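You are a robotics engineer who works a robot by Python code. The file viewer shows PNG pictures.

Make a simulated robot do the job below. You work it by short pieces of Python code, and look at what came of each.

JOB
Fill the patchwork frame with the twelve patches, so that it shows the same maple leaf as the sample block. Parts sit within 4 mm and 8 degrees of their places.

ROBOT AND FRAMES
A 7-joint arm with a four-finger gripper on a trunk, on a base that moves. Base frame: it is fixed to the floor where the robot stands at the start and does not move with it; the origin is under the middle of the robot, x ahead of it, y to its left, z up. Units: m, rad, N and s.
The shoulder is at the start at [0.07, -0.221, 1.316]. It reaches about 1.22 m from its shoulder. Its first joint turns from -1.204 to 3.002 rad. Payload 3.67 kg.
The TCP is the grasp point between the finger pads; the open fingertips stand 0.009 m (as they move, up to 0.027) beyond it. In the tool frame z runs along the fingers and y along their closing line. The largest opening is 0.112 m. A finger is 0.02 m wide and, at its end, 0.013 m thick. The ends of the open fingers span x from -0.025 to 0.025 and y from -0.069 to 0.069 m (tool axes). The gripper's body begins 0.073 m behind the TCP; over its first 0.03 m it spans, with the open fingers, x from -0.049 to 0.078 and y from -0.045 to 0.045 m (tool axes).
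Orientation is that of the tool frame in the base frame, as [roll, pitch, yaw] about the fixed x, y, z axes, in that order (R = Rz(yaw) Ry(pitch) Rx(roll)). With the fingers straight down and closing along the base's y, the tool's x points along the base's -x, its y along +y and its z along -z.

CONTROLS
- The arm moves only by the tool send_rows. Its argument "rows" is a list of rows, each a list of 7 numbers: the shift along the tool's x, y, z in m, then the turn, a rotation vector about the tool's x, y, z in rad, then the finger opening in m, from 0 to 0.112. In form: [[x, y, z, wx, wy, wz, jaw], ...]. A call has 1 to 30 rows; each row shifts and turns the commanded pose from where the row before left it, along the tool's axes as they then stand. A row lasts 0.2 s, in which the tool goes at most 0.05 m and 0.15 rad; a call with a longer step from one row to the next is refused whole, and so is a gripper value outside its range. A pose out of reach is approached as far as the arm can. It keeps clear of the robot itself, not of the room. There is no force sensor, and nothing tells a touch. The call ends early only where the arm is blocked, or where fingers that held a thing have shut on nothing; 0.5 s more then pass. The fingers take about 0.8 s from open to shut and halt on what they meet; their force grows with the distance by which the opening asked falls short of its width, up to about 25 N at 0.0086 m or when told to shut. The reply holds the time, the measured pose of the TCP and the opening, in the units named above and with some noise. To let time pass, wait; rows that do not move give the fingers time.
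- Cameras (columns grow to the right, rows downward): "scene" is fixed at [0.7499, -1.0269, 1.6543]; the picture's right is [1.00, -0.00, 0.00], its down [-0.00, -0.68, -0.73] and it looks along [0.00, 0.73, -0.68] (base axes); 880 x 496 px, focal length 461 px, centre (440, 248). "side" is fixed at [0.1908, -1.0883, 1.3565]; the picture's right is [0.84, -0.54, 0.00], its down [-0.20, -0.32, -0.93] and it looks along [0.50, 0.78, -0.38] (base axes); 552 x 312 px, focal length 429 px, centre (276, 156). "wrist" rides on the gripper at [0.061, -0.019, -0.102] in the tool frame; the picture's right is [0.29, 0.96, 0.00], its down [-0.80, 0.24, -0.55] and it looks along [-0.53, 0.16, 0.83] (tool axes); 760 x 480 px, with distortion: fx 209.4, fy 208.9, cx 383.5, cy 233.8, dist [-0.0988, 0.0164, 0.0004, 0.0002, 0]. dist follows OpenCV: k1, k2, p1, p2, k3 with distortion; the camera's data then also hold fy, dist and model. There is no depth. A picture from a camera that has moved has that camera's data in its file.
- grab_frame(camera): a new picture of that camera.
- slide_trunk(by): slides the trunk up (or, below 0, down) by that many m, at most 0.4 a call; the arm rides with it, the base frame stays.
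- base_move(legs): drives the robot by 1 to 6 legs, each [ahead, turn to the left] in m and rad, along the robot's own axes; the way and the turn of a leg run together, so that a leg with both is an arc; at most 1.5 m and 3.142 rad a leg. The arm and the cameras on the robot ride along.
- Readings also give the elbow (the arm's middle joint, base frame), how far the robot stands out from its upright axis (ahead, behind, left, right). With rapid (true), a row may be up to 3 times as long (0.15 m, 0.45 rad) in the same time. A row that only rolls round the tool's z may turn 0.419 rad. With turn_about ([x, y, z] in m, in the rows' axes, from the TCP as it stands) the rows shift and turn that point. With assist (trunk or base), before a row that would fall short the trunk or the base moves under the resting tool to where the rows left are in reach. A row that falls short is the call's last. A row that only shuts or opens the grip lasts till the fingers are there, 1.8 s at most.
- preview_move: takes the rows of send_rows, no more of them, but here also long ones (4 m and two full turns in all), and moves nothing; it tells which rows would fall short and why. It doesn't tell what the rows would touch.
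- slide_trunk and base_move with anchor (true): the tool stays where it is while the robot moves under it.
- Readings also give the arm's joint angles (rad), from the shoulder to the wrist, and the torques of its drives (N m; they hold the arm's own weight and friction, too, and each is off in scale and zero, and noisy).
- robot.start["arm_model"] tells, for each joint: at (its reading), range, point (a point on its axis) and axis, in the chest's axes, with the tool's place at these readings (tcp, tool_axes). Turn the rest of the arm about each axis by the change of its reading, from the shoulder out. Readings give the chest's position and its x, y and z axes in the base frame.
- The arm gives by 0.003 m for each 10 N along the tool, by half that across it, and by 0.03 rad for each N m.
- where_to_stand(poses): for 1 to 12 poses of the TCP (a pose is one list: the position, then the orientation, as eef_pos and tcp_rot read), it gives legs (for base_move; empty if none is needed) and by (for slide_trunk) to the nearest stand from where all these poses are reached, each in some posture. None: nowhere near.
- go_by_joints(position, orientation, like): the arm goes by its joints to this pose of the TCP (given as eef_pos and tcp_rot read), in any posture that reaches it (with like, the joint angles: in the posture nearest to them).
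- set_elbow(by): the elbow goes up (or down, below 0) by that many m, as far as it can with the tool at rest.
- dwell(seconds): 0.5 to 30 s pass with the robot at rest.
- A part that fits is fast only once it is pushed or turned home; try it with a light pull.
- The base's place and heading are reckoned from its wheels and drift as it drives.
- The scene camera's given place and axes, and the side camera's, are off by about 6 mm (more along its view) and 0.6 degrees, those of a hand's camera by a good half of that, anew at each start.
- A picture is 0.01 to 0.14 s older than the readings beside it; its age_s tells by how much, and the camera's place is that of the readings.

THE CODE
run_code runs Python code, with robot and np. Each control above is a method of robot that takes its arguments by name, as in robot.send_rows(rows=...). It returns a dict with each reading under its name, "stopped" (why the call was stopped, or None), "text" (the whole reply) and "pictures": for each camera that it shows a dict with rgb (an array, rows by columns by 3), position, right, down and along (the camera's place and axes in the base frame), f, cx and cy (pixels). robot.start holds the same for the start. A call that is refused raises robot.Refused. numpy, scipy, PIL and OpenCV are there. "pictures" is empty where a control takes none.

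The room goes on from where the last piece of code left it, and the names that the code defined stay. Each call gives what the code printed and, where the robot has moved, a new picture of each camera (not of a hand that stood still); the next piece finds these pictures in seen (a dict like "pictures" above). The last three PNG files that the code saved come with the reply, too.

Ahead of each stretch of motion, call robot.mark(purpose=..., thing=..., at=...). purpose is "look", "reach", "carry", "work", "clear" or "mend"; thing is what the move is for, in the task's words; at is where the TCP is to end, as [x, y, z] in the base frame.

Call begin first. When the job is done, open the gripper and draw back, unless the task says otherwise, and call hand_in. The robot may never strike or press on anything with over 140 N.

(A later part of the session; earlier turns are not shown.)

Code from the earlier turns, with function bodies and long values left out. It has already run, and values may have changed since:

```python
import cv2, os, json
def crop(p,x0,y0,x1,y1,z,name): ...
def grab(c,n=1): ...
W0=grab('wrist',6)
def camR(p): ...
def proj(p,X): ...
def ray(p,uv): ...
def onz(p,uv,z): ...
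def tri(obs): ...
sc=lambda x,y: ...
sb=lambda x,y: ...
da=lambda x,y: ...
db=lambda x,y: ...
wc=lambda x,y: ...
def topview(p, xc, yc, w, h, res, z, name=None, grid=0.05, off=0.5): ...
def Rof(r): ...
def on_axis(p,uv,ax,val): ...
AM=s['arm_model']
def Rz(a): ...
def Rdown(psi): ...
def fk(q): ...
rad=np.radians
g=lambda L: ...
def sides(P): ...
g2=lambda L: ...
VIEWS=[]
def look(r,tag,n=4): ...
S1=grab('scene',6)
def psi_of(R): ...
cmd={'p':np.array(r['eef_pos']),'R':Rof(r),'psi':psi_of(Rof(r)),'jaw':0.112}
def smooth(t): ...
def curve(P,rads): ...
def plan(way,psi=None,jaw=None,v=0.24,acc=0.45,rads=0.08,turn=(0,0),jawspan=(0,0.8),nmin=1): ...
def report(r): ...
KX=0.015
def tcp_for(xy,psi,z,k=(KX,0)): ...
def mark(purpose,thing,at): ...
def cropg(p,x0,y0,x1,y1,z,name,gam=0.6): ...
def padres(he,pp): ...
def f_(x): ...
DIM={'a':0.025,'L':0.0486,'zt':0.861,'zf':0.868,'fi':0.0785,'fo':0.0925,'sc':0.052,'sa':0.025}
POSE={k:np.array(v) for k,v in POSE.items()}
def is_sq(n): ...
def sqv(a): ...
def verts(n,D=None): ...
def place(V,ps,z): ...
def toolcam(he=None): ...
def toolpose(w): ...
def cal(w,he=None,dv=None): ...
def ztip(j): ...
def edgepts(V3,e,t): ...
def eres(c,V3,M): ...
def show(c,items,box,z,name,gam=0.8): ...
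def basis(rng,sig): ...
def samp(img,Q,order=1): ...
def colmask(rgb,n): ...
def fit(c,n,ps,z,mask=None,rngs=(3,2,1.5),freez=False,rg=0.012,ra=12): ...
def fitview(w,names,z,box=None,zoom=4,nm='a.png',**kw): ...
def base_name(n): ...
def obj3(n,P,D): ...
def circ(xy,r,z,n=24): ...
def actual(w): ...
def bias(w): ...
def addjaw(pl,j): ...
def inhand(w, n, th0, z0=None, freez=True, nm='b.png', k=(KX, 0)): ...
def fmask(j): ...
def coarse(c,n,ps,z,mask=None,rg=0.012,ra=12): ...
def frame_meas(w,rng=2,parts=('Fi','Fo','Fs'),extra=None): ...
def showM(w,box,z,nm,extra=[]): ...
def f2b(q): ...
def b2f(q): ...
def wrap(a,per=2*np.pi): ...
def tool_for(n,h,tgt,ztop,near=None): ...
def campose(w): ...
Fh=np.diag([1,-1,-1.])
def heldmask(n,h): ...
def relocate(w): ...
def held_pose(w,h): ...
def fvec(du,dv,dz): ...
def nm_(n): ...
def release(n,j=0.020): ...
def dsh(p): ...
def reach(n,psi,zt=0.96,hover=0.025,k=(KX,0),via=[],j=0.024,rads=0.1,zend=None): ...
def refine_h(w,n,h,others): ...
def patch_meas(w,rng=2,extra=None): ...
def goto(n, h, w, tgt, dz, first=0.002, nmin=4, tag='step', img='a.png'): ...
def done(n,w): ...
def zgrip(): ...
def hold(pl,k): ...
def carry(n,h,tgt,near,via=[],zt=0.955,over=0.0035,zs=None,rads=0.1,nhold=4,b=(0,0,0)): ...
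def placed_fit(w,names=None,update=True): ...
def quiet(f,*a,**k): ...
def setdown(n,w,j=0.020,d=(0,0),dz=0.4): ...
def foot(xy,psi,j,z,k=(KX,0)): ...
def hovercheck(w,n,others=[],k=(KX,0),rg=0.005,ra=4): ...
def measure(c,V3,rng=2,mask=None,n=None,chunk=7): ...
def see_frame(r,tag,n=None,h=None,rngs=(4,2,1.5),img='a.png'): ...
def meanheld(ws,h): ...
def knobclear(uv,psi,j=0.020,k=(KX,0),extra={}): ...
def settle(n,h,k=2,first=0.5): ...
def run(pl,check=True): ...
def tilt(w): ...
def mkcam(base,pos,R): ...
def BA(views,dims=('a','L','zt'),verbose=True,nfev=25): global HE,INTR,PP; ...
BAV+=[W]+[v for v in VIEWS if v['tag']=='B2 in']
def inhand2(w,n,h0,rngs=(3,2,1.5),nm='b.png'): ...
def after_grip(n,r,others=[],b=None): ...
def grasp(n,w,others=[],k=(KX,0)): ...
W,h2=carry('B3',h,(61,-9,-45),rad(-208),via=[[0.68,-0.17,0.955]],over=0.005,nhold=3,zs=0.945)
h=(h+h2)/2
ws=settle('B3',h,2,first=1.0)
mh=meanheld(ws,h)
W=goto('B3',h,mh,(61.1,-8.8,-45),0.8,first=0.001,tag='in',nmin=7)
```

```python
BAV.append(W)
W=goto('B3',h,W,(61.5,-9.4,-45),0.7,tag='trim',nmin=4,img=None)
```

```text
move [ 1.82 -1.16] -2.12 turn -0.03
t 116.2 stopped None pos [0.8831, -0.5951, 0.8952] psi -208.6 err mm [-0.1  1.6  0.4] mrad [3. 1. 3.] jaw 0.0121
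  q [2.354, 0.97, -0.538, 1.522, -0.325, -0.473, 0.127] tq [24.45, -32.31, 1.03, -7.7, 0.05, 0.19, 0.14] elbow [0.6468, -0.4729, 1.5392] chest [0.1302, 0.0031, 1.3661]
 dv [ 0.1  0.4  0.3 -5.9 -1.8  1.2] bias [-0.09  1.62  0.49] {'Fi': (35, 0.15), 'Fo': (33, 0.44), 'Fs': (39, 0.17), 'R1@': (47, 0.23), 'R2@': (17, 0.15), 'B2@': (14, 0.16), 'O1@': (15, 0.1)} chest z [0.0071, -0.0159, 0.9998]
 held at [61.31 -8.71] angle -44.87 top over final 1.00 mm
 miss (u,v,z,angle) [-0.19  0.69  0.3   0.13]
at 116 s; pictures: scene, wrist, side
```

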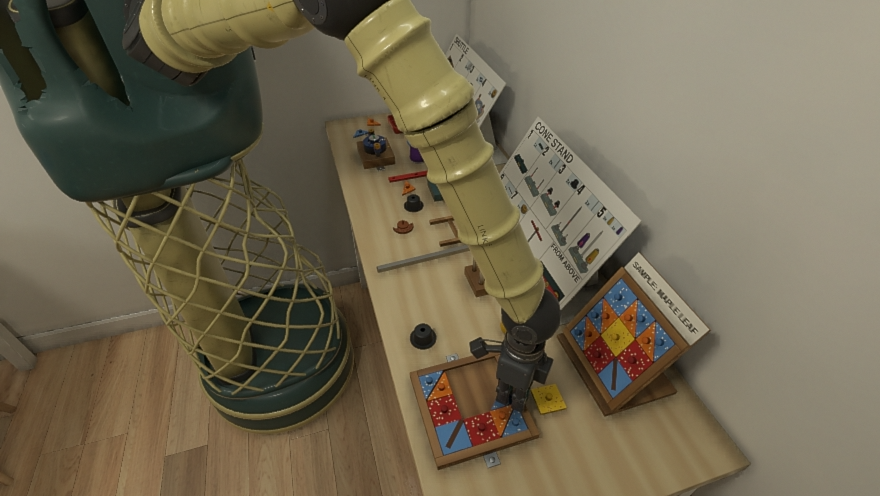

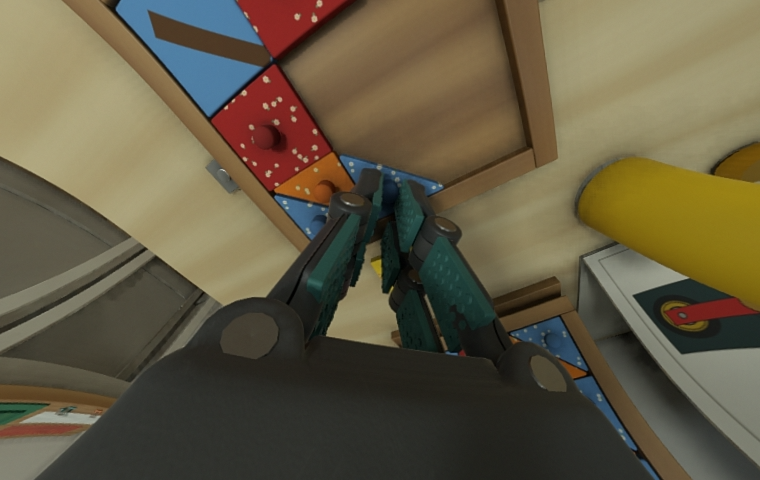

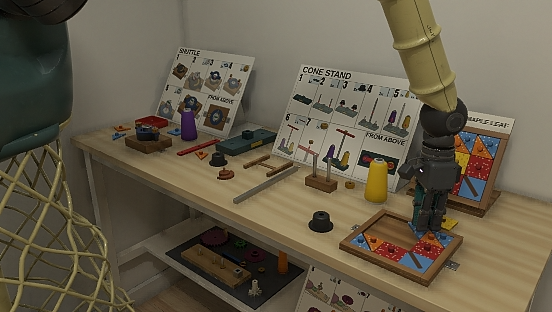

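```python
setdown('B3',W,dz=1.0)
cS=cal(S1); U=np.array([np.cos(POSE['F'][2]),np.sin(POSE['F'][2]),0]); V_=np.array([-U[1],U[0],0])
print('cone',tri([(cS,sb(584,170)),(cal(W0),wc(1130,383))]))
print('baseboard v',onz(cS,[(355,283),(280,295),(40,343)],0)@V_,'table end v',onz(cS,[(325.5,121.5),(415,110)],0.852)@V_,'board u',onz(cS,[(453,171),(416,111)],0.854)@U,POSE['BS'][:2]@U[:2])
W=reach('BS',rad(-170),zt=1.035,via=[[0.71,-0.15,1.035]],hover=0.05,rads=0.07)
hovercheck(W,'BS',[],rg=0.008); print(bias(W)*1e3,tilt(W))
```

```text
t 117.0 stopped None pos [0.8828, -0.5947, 0.8944] psi -208.6 err mm [-0.4  2.  -0.4] mrad [3. 2. 1.] jaw 0.0196
  q [2.351, 0.972, -0.534, 1.517, -0.325, -0.475, 0.127] tq [25.58, -32.02, 0.57, -6.56, 0.12, 0.17, 0.08] elbow [0.6454, -0.4729, 1.5396] chest [0.1298, 0.0036, 1.3661]
cone (array([0.6868, 0.2523, 0.9585]), [array([0.1, 0.4]), array([0.6, 0.3])])
baseboard v [0.3792 0.4083 0.4343] table end v [0.3818 0.372 ] board u [0.8127 0.8077] 0.7486088857510512
27 rows 0.45371206497561334
t 123.6 stopped None pos [0.692, 0.3477, 0.9353] psi -170.0 err mm [-0.8  2.1 -1.2] mrad [-0. -2. -2.] jaw 0.0236
  q [2.126, -0.291, 0.342, 1.785, -0.435, -0.351, 1.061] tq [42.87, 10.18, 0.49, -4.2, 0.14, 0.17, 0.16] elbow [0.6146, 0.1701, 1.6003] chest [0.1204, 0.025, 1.3645]
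 chest z [0.0003, 0.0, 1.0] [0.349, -4.712]
BS hover BS [0.6755 0.3412 0.3591 0.8573] 20.6 0.08 [5 6 9 5]
height by size: 0.57 mm
[-0.4751  1.1399 -0.6791] [-0.5812 -0.8979 -0.9732]
at 124 s; pictures: scene, wrist, side, a.png
```

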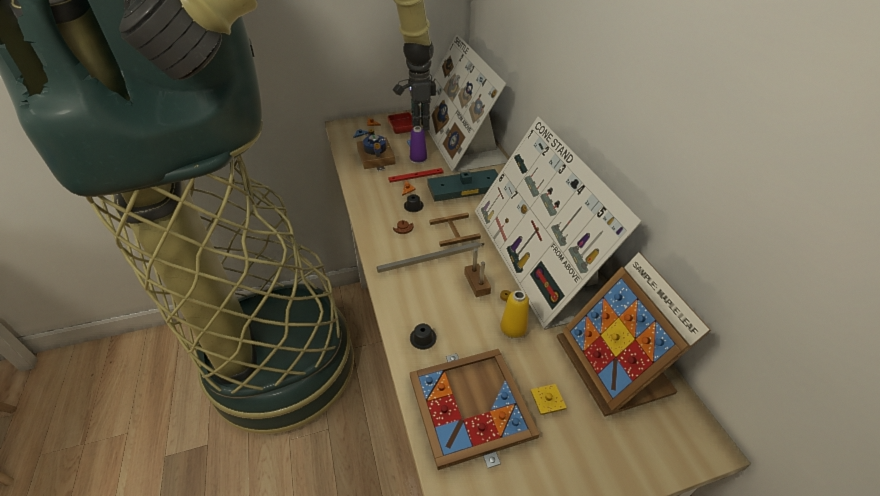

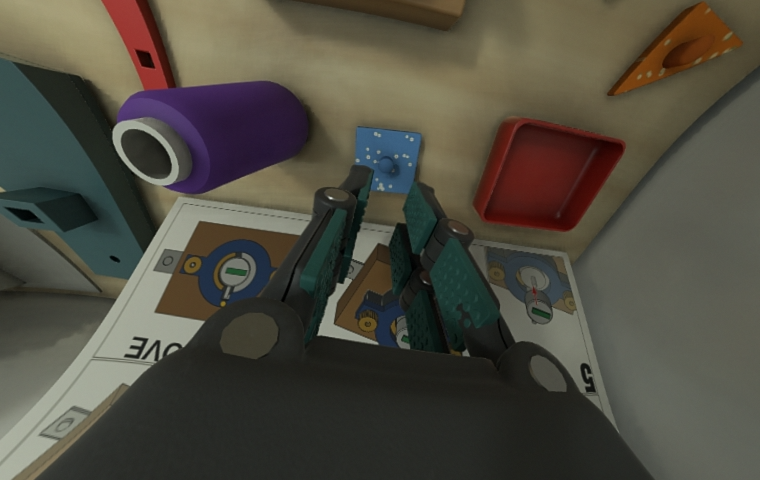

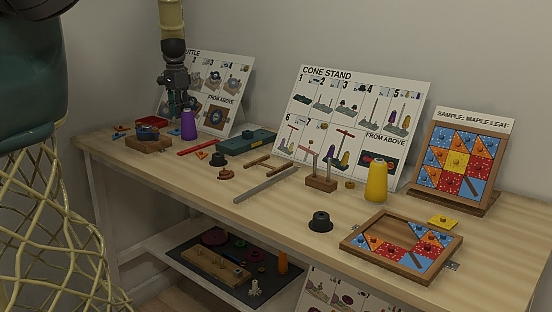

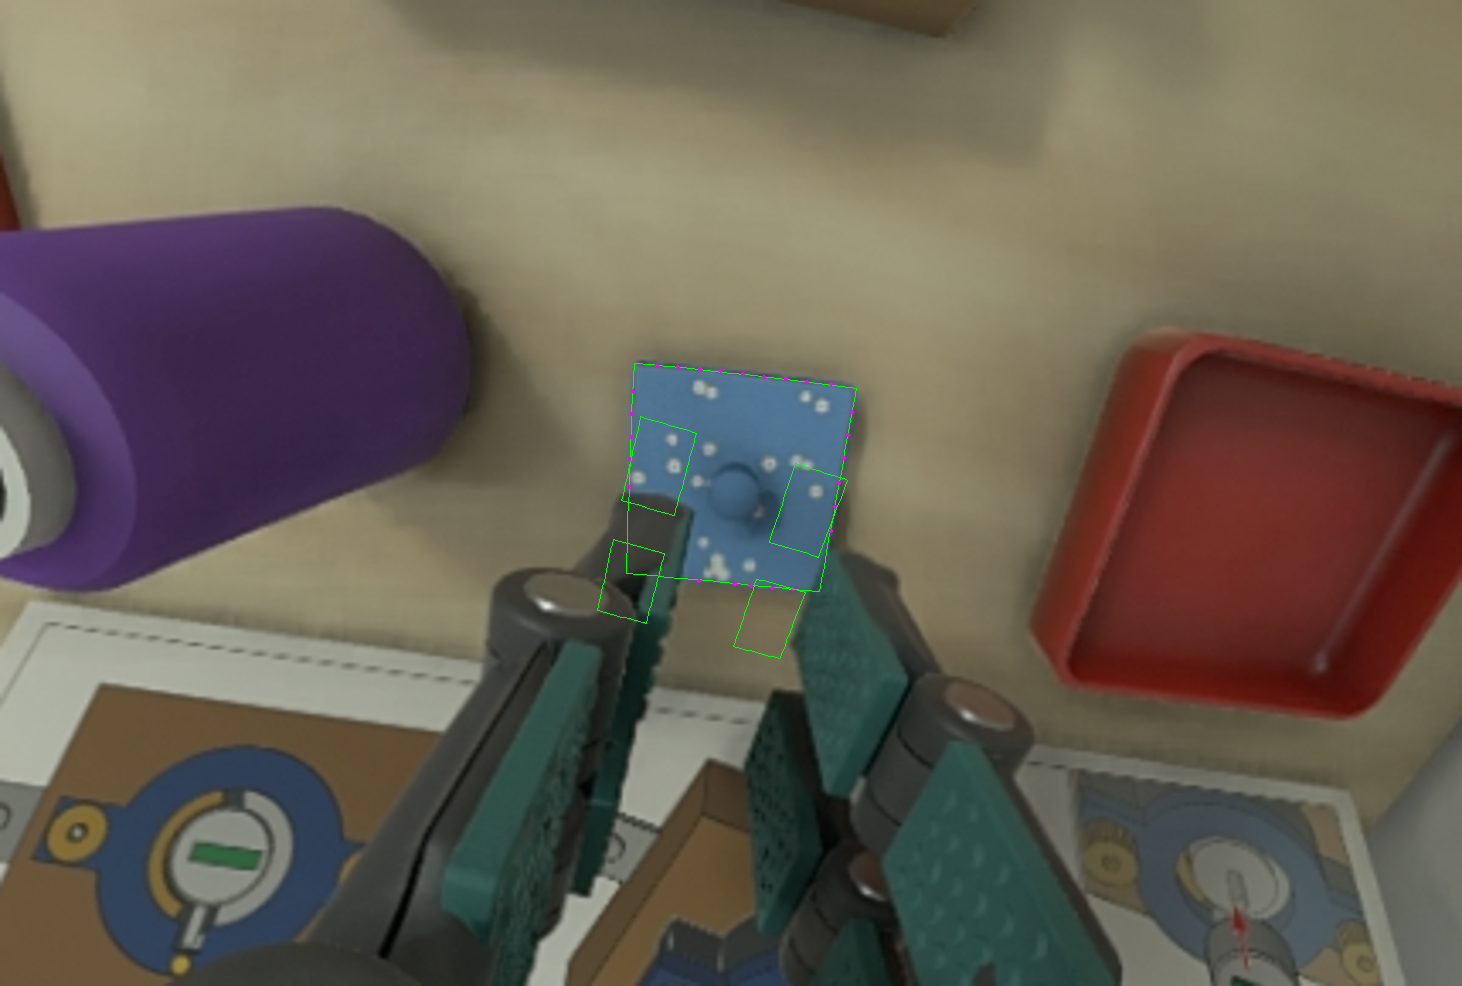

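```python
W['dv']=np.array([0,0,-0.0004,0,0,0]); POSE['BS']=fitview(W,['BS'],DIM['zt'],rg=0)['BS'][:3]; WBS=W
P=onz(cal(W),[(608,96),(702,3),(745,44)],DIM['zt']); print(P,P.mean(0),sides(P)); print('table end v',onz(cal(W),[(580,256),(660,163),(755,72)],0.852)@V_)
Wg,h=grasp('BS',W)
W,h2=carry('BS',h,(52.3,52.3,0),rad(-173),via=[[0.71,-0.15,1.02]],zs=1.04,zt=0.98,over=0.006,nhold=3,rads=0.06)
placed_fit(W,['O2','B3']); h=(h+h2)/2; ws=settle('BS',h,1); mh=meanheld([W]+ws,h)
```

```text
BS hover BS [0.6754 0.3412 0.3588 0.8573] 20.6 0.1 [5 6 9 5]
[[0.5484 0.4678 0.8573]
 [0.4981 0.4698 0.8573]
 [0.4955 0.5178 0.8573]] [0.514  0.4851 0.8573] [0.0504 0.0481 0.0729]
table end v [0.3806 0.3854 0.3831]
bias [-0.4751  1.1399 -1.0791]
t 126.3 stopped None pos [0.6921, 0.3436, 0.8864] psi -170.0 err mm [ 1.4  1.  -1.2] mrad [-0. -2. -2.] jaw 0.0125
  q [2.046, -0.326, 0.297, 1.749, -0.431, -0.298, 1.061] tq [42.54, 9.71, 0.31, -3.89, 0.14, 0.06, 0.05] elbow [0.6187, 0.1869, 1.5585] chest [0.1203, 0.025, 1.3645]
knob was at [ 15.245   -0.0529 -29.2854] bias [-0.2762  1.1313 -0.9673]
in hand BS [ 14.91   0.41 -29.34] 190.99 expected [ 15.25   0.   -29.29] 190.64 0.08 [ 0  4 12  5]
27 rows
t 133.4 stopped None pos [0.8572, -0.5282, 0.9053] psi -174.0 err mm [-0.6  3.  -1.5] mrad [ 1.  2. -4.] jaw 0.0125
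  q [2.545, 1.049, -0.506, 1.686, -0.876, -0.492, 0.021] tq [22.74, -36.33, 4.95, -4.63, 0.09, 0.04, -0.03] elbow [0.6007, -0.5129, 1.5464] chest [0.1283, 0.0069, 1.3653]
[4.538, -3.142]
 dv [ 0.1 -0.2 -0.2 -6.5 -2.1  2.9] bias [-0.56  1.86 -1.56] {'Fi': (37, 0.17), 'Fo': (38, 0.56), 'Fs': (12, 0.34), 'R1@': (50, 0.16), 'R2@': (19, 0.25), 'B1@': (6, 0.07), 'B2@': (30, 0.18), 'O1@': (30, 0.07), 'O2@': (20, 0.15), 'B3@': (25, 0.44), 'Y': (7, 0.22)} chest z [0.006, -0.0132, 0.9999]
 held at [52.05 53.3 ] angle -0.0 top over final 10.68 mm
in hand BS [ 14.81   0.42 -29.29] 190.7 expected [ 14.91   0.41 -29.34] 190.99 0.11 [ 0  4 12  5]
   O2 [-43.93  42.31] -45.27 was [-43.98  42.83] -45.2 [13  5  2]
   B3 [61.6  -9.04] -45.08 was [61.31 -8.71] -44.87 [7 9 9]
133.9 [52.39 52.37] -0.24 10.38 bias [ 0.02  0.99 -1.9 ] [0.0044, -0.0097, 0.9999]
mean held [52.24 52.83] -0.19 10.54 mean bias [-0.27  1.43 -1.73]
at 134 s; pictures: scene, wrist, side, b.png, a.png
```

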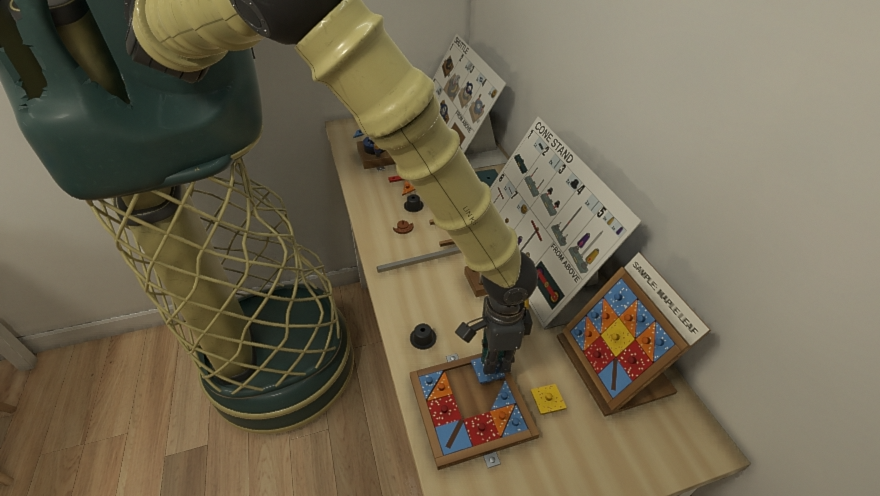

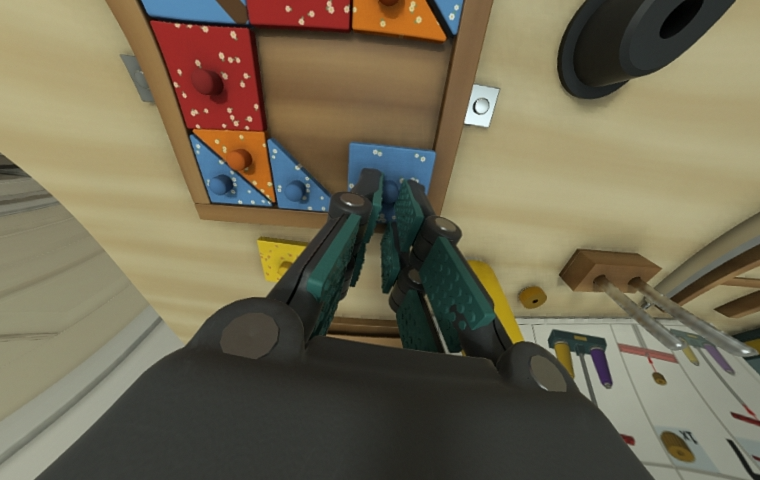

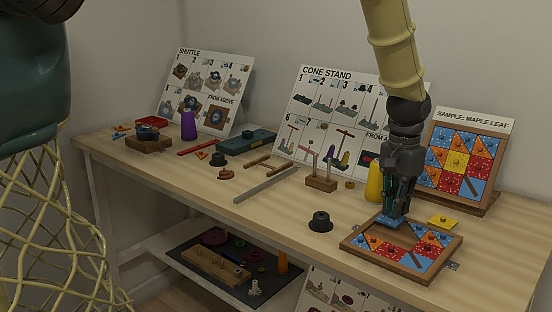

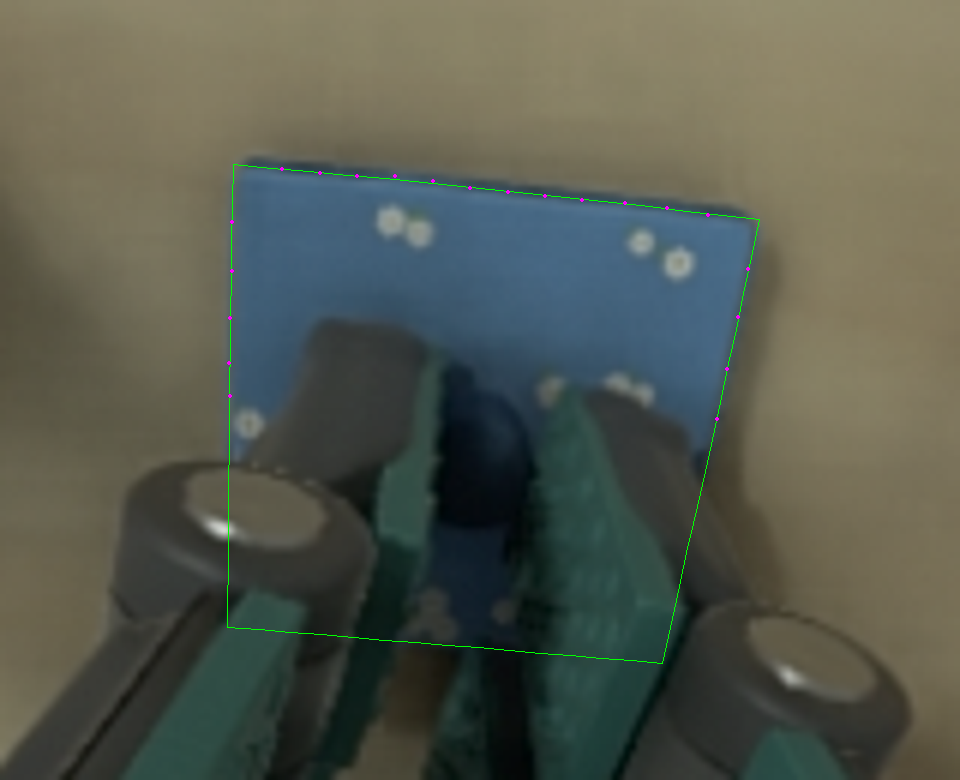

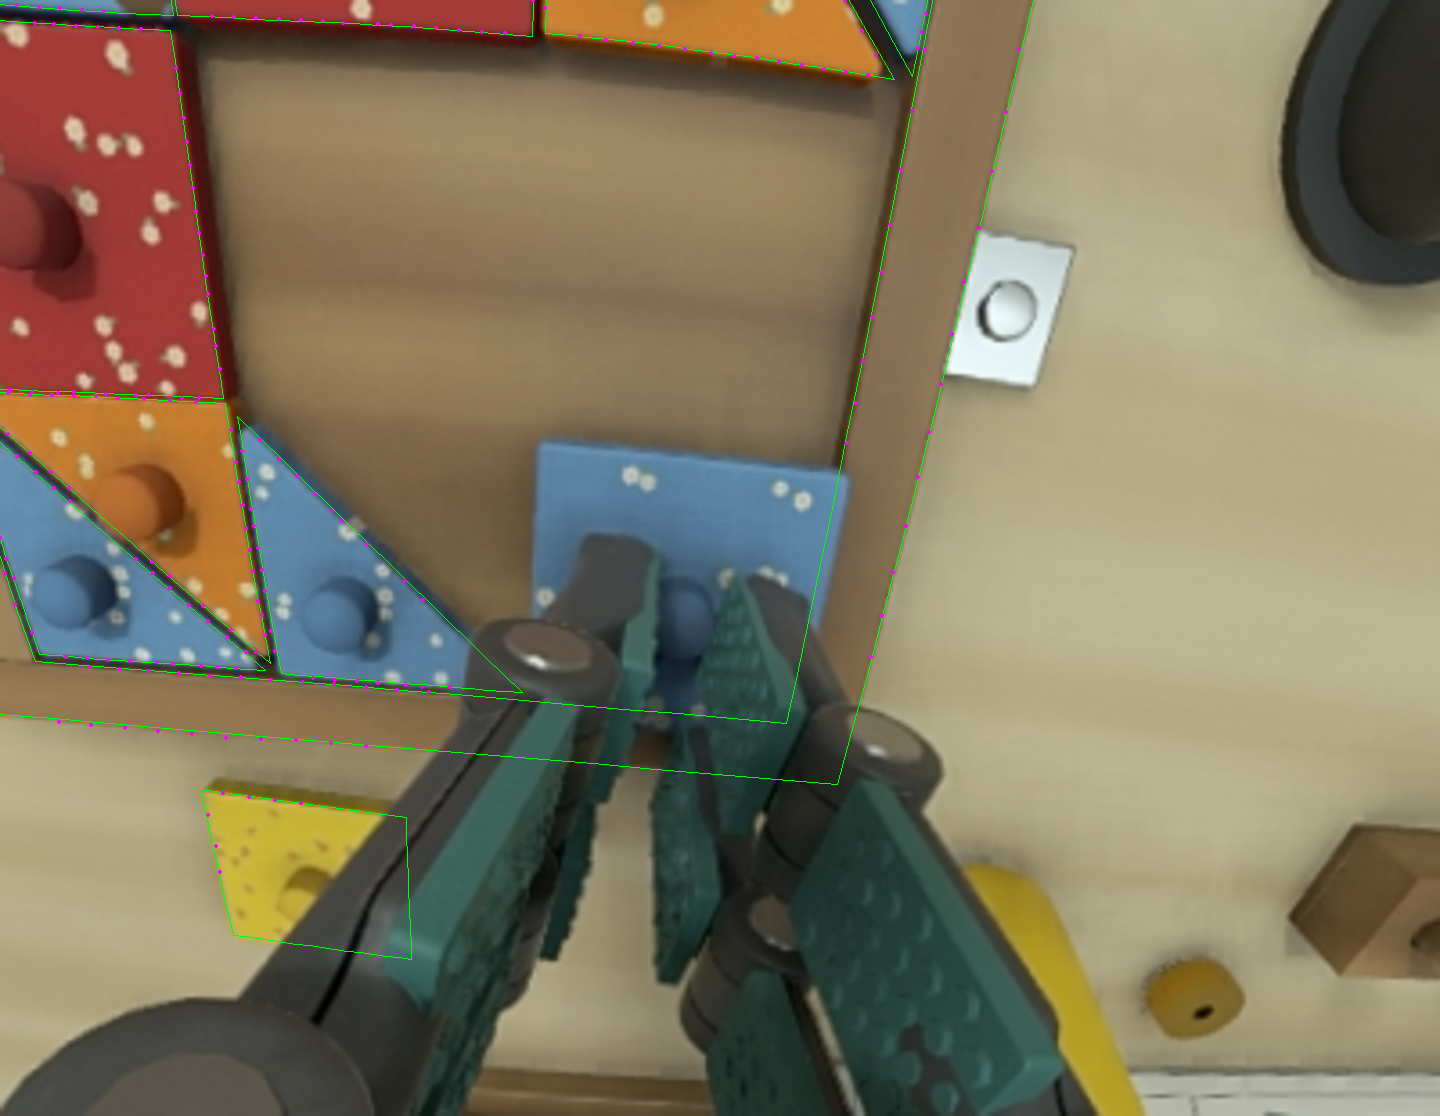

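```python
BAV.append(ws[-1])
W=goto('BS',h,mh,(52.3,52.3,0),0.5,first=0.001,tag='in',nmin=7)
```

```text
move [ 0.07 -0.48] -10.04 turn 0.19
t 135.4 stopped None pos [0.8585, -0.5316, 0.8941] psi -173.8 err mm [ 0.5  0.  -2.6] mrad [ 1.  6. -3.] jaw 0.0125
  q [2.515, 1.07, -0.48, 1.66, -0.878, -0.499, 0.012] tq [23.08, -36.92, 5.68, -4.42, 0.14, 0.83, 0.11] elbow [0.6045, -0.5158, 1.5339] chest [0.1273, 0.0097, 1.3658]
 dv [ 0.8 -0.2  0.1 -4.  -2.6  1.5] bias [ 0.82  0.25 -1.78] {'Fi': (39, 0.17), 'Fo': (36, 0.54), 'Fs': (11, 0.71), 'R1@': (58, 0.22), 'R2@': (16, 0.36), 'B1@': (4, 0.08), 'B2@': (31, 0.2), 'O1@': (33, 0.05), 'O2@': (22, 0.1), 'B3@': (30, 0.16), 'Y': (10, 0.15)} chest z [0.0047, -0.011, 0.9999]
 held at [52.95 50.97] angle -0.16 top over final 0.48 mm
 miss (u,v,z,angle) [ 0.65 -1.33 -0.02 -0.16]
at 135 s; pictures: scene, wrist, side, a.png
```

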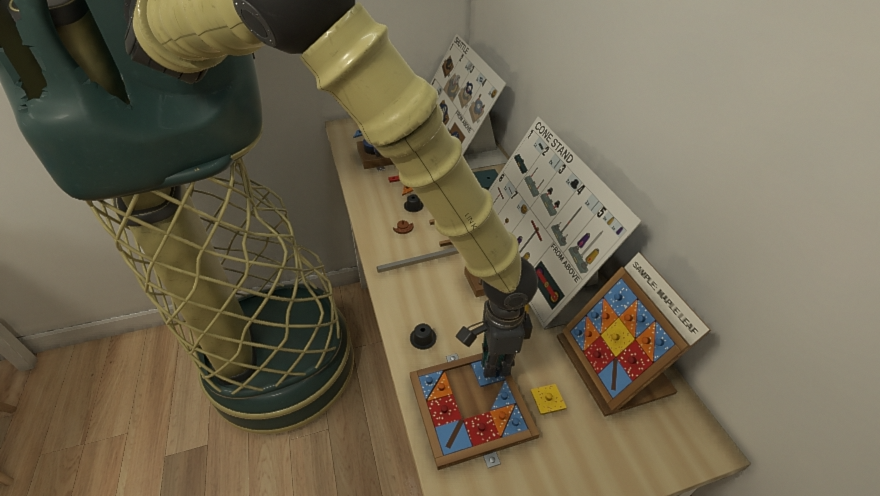

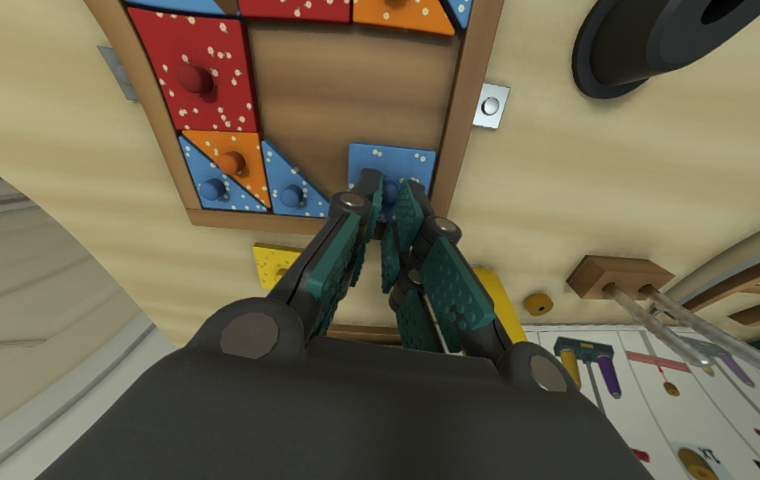

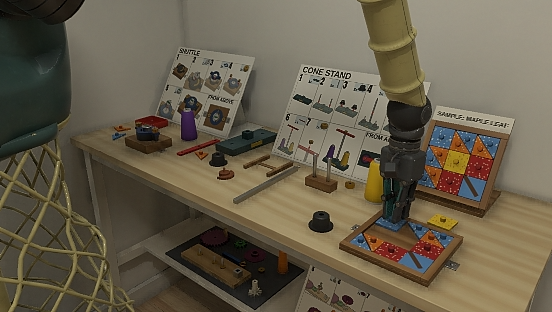

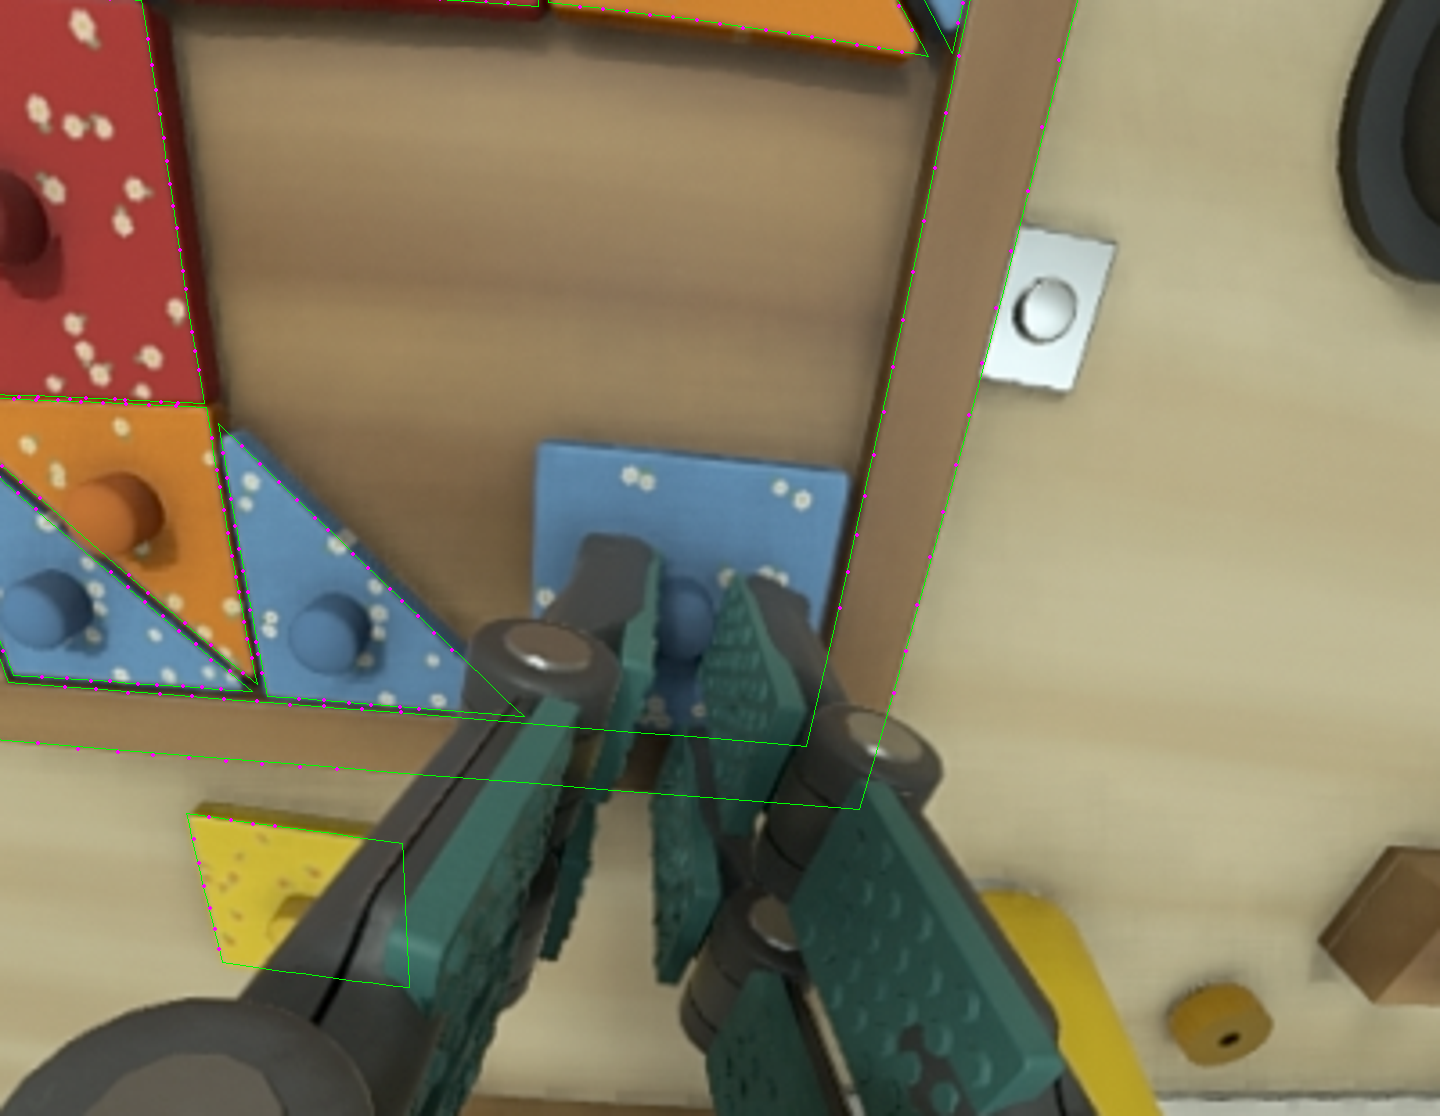

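```python
W=goto('BS',h,W,(52.9,52.7,0),0.4,tag='trim',nmin=3,img=None)
for w in (WBS,Wg):
    POSE['O4']=np.array([0.514,0.4851,rad(-135)]); fitview(w,['O4'],DIM['zt'],rg=0.006,ra=6)
w=[v for v in VIEWS if v['tag']=='O2 hover'][0]
topview(cal(S1),0.56,0.38,0.36,0.28,0.0003,0.856,'a.png',grid=0.02)
topview(cal(W0),0.56,0.38,0.36,0.28,0.0003,0.856,'b.png',grid=0.02)
```

```text
move [-0.05  1.77] -0.08 turn 0.16
t 136.3 stopped None pos [0.8584, -0.5314, 0.8942] psi -173.7 err mm [ 0.9 -1.4 -2.4] mrad [ 1.  0. -1.] jaw 0.0125
  q [2.517, 1.065, -0.485, 1.669, -0.881, -0.485, 0.012] tq [22.72, -37.02, 5.23, -4.61, 0.1, 0.45, 0.09] elbow [0.6055, -0.5128, 1.538] chest [0.1283, 0.0086, 1.3662]
 dv [ 0.8  0.5 -0.  -4.2 -2.9  1.8] bias [ 0.89 -0.18 -1.72] {'Fi': (36, 0.17), 'Fo': (36, 0.51), 'Fs': (8, 0.75), 'R1@': (56, 0.19), 'R2@': (16, 0.35), 'B1@': (4, 0.07), 'B2@': (31, 0.19), 'O1@': (33, 0.05), 'O2@': (21, 0.17), 'B3@': (31, 0.14), 'Y': (10, 0.2)} chest z [0.0051, -0.0117, 0.9999]
 held at [53.04 52.11] angle 0.25 top over final 0.35 mm
 miss (u,v,z,angle) [ 0.14 -0.59 -0.05  0.25]
BS hover O4 [ 0.5135  0.4833 -2.318   0.8573] -132.8 0.18 [0 2 8]
BS grip O4 [ 0.5211  0.4791 -2.3307  0.8573] -133.5 0.09 [7 5 0]
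at 136 s; pictures: scene, wrist, side, a.png, b.png
```

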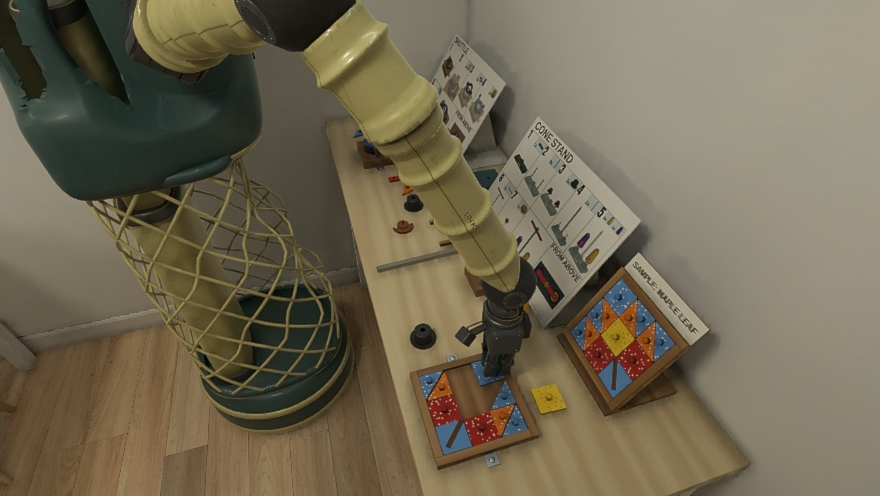

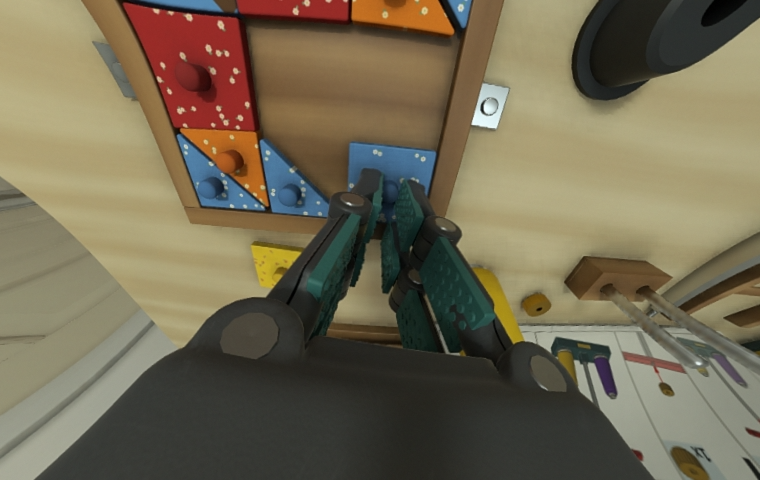

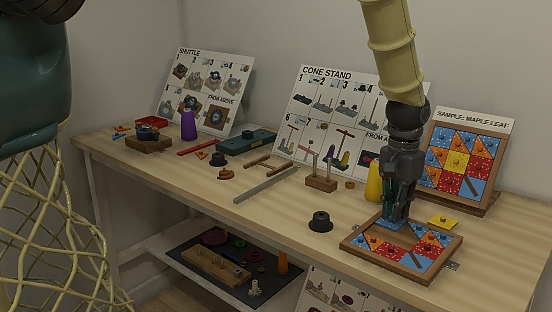

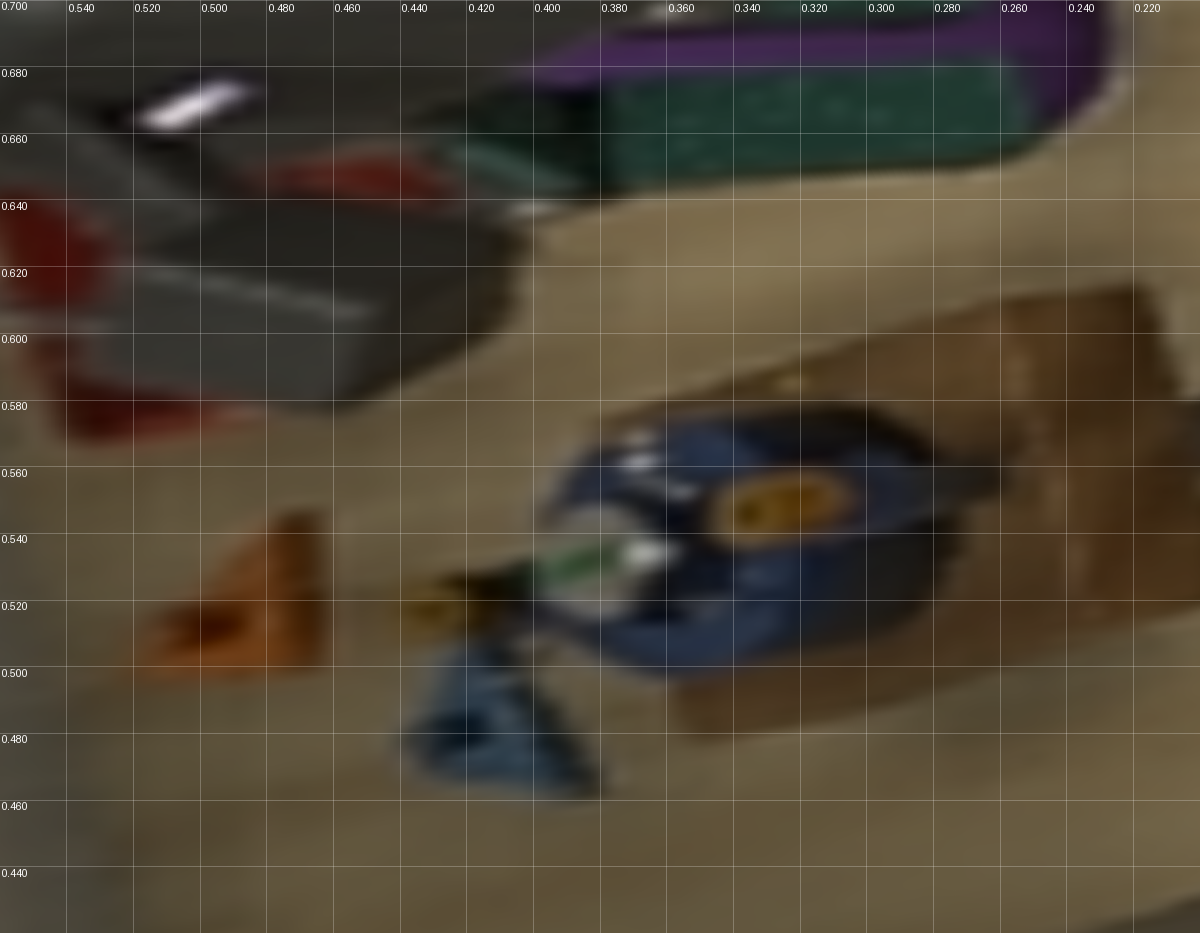

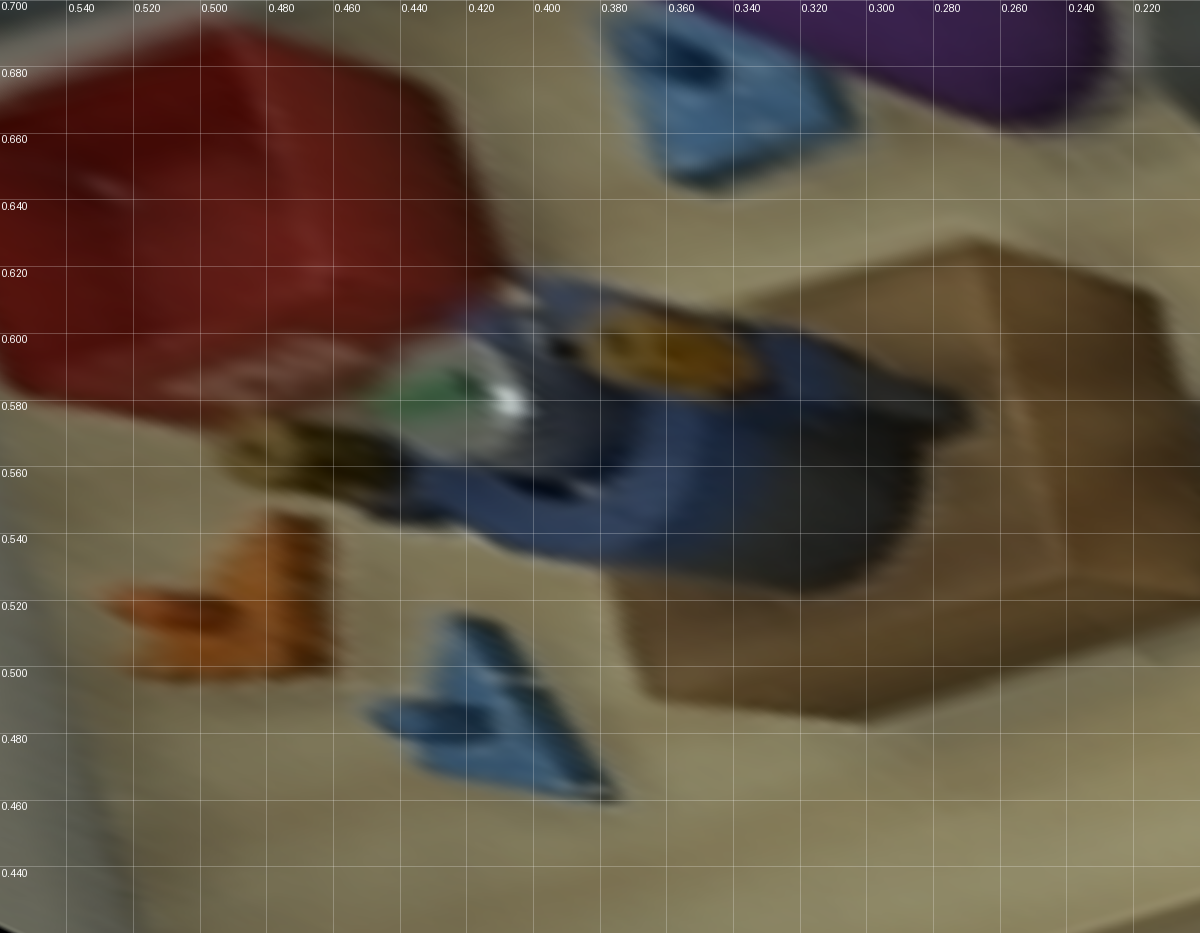

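```python
setdown('BS',W); POSE['O4']=np.array([0.514,0.484,rad(-133)]); POSE['B4']=np.array([0.481,0.412,rad(127)])
CH=np.array([0.1218,0.0243,1.365]); RB=Rz(0.4007); RNG=np.array(AM['range']); MID=RNG.mean(1); HALF=(RNG[:,1]-RNG[:,0])/2
AX=[np.array(a)/np.linalg.norm(a) for a in AM['axis']]; PT=np.array(AM['point'])
def fkj(q):
    R=RB.copy(); t=CH.copy(); P=[];A=[]
    for i in range(7):
        P.append(R@PT[i]+t); A.append(R@AX[i]); Ri=cv2.Rodrigues(AX[i]*(q[i]-AM['at'][i]))[0]; t=R@(PT[i]-Ri@PT[i])+t; R=R@Ri
    p=R@np.array(AM['tcp'])+t; P=np.array(P);A=np.array(A)
    return p,R@np.array(AM['tool_axes']).T,np.r_[np.cross(A,p-P).T,A.T],P
def sim(q,path,wts=np.ones(7),g=0.0,q0=MID):
    q=np.array(q,float)
    for p,R in path:
        for it in range(3):
            pc,Rc,J,P=fkj(q); e=np.r_[p-pc,cv2.Rodrigues(R@Rc.T)[0].ravel()]; Wi=np.diag(1/wts); Jp=Wi@J.T@np.linalg.inv(J@Wi@J.T+1e-5*np.eye(6))
            q=q+Jp@e+(np.eye(7)-Jp@J)@(g*(q0-q)); q=np.clip(q,RNG[:,0]+.02,RNG[:,1]-.02)
    return q,fkj(q)[3][3]
def simple_path(pa,psa,pb,psb,zt=0.96,via=[]):
    C=curve([pa,np.r_[pa[:2],zt]]+via+[np.r_[pb[:2],zt],pb],0.08); S=np.r_[0,np.cumsum(np.linalg.norm(np.diff(C,axis=0),axis=1))]
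    return [(np.array([np.interp(f*S[-1],S,C[:,j]) for j in range(3)]),Rdown(rad(psa+(psb-psa)*(f+smooth(f))/2))) for f in np.linspace(0,1,25)[1:]]
VT={v['tag']:v for v in VIEWS}
SEG=[('R1 lifted',-106,'R2 hover',-60,.96,[[0.665,-0.1,0.96]]),('R2 grip',-60,'R2 over',-91,.96,[[0.665,-0.1,0.96]]),('R2 trim',-90,'B1 hover',-46,.96,[]),('B1 grip',-46,'B1 over',-28,.96,[]),('B2 grip',15,'B2 over',-65,.96,[]),('O1 in',-28,'O2 hover',-140,.96,[]),('O2 grip',-140,'O2 over',-208,.96,[]),('O2 in',-208,'B3 hover',-114,.96,[[0.67,-0.15,0.96]]),('B3 grip',-114,'B3 over',-208,.96,[[0.68,-0.17,0.955]]),('B3 trim',-208,'BS hover',-170,1.035,[[0.71,-0.15,1.035]]),('BS grip',-170,'BS over',-174,1.02,[[0.71,-0.15,1.02]])]
for a,pa,b,pb,zt,via in SEG:
    path=simple_path(VT[a]['p'],pa,VT[b]['p'],pb,zt,via); print(b,np.array(VT[b]['q']).round(2),fkj(VT[b]['q'])[3][3].round(2))
    for g_ in (0,0.01): q,e=sim(VT[a]['q'],path,g=g_); print('    sim',g_,q.round(2),e.round(2))
```

```text
t 137.4 stopped None pos [0.8572, -0.5288, 0.8961] psi -173.7 err mm [-0.3  1.2 -0.5] mrad [ 3.  0. -3.] jaw 0.0197
  q [2.52, 1.061, -0.489, 1.676, -0.88, -0.483, 0.016] tq [21.84, -36.65, 5.78, -4.15, 0.13, 0.03, 0.25] elbow [0.6052, -0.5117, 1.5394] chest [0.127, 0.0083, 1.3668]
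R2 hover [ 2.02  0.12  0.38  2.4  -2.25 -0.51  0.7 ] [ 0.73 -0.01  1.56]
    sim 0 [ 2.02  0.12  0.38  2.4  -2.25 -0.51  0.7 ] [ 0.73 -0.01  1.56]
    sim 0.01 [ 1.88  0.38  0.56  2.4  -2.1  -0.78  0.39] [ 0.78 -0.13  1.49]
R2 over [ 2.26  0.78 -0.81  1.77 -2.38  0.37  0.22] [ 0.69 -0.39  1.57]
    sim 0 [ 2.28  0.82 -0.8   1.75 -2.51  0.36  0.32] [ 0.68 -0.41  1.57]
    sim 0.01 [ 1.98  0.62 -0.88  1.75 -1.9   0.63 -0.08] [ 0.75 -0.3   1.51]
B1 hover [ 2.43  0.8  -0.54  2.28 -2.44 -0.2  -0.41] [ 0.66 -0.41  1.61]
    sim 0 [ 2.39  0.76 -0.54  2.28 -2.63 -0.17 -0.19] [ 0.67 -0.39  1.61]
    sim 0.01 [ 2.55  0.94 -0.54  2.28 -2.08 -0.34 -0.85] [ 0.61 -0.48  1.59]
B1 over [ 2.36  0.82 -0.8   1.9  -2.45  0.23 -0.85] [ 0.66 -0.42  1.59]
    sim 0 [ 2.4   0.85 -0.8   1.9  -2.66  0.21 -0.67] [ 0.65 -0.43  1.59]
    sim 0.01 [ 2.22  0.73 -0.81  1.9  -2.06  0.35 -1.16] [ 0.7  -0.37  1.57]
B2 over [ 1.89  0.62 -0.84  1.44 -2.1   0.76 -0.2 ] [ 0.76 -0.3   1.47]
    sim 0 [ 1.88  0.62 -0.85  1.44 -2.09  0.76 -0.2 ] [ 0.76 -0.29  1.47]
    sim 0.01 [ 1.75  0.53 -0.94  1.44 -1.88  0.89 -0.27] [ 0.78 -0.25  1.42]
O2 hover [ 2.07 -0.01 -0.37  2.28 -1.09  0.37  0.59] [0.71 0.02 1.59]
    sim 0 [ 2.07 -0.01 -0.37  2.27 -1.11  0.37  0.61] [0.71 0.02 1.59]
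    sim 0.01 [ 2.07 -0.01 -0.38  2.27 -1.12  0.38  0.62] [0.71 0.03 1.58]
O2 over [ 1.96  0.57 -0.87  1.76 -1.87  0.64  1.98] [ 0.76 -0.28  1.51]
    sim 0 [ 2.86  1.13 -0.84  1.76 -0.99 -0.46  0.57] [ 0.53 -0.56  1.55]
    sim 0.01 [ 2.59  1.01 -0.77  1.76 -0.51 -0.33  0.2 ] [ 0.59 -0.51  1.57]
B3 hover [ 2.12 -0.28 -0.03  2.42 -0.52  0.36 -0.04] [0.63 0.15 1.59]
    sim 0 [ 2.11 -0.38 -0.12  2.42 -0.78  0.47  0.3 ] [0.6  0.19 1.58]
    sim 0.01 [ 2.11 -0.38 -0.1   2.42 -0.74  0.44  0.24] [0.6  0.19 1.58]
B3 over [ 2.38  0.96 -0.56  1.54 -0.32 -0.47  0.13] [ 0.64 -0.47  1.55]
    sim 0 [ 2.35  1.01 -0.51  1.46 -0.34 -0.52  0.11] [ 0.64 -0.48  1.53]
    sim 0.01 [ 2.29  0.96 -0.54  1.46 -0.15 -0.5  -0.03] [ 0.66 -0.46  1.53]
BS hover [ 2.13 -0.29  0.34  1.78 -0.44 -0.35  1.06] [0.61 0.17 1.6 ]
    sim 0 [ 2.16 -0.38  0.25  1.79  0.02 -0.32  0.68] [0.58 0.2  1.6 ]
    sim 0.01 [ 2.17 -0.38  0.23  1.79  0.13 -0.32  0.59] [0.58 0.2  1.61]
BS over [ 2.54  1.05 -0.51  1.69 -0.88 -0.49  0.02] [ 0.6  -0.51  1.55]
    sim 0 [ 2.59  1.14 -0.48  1.64 -0.98 -0.56  0.05] [ 0.58 -0.54  1.52]
    sim 0.01 [ 2.45  1.01 -0.5   1.64 -0.64 -0.45 -0.17] [ 0.63 -0.49  1.55]
at 137 s; pictures: scene, wrist, side
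```

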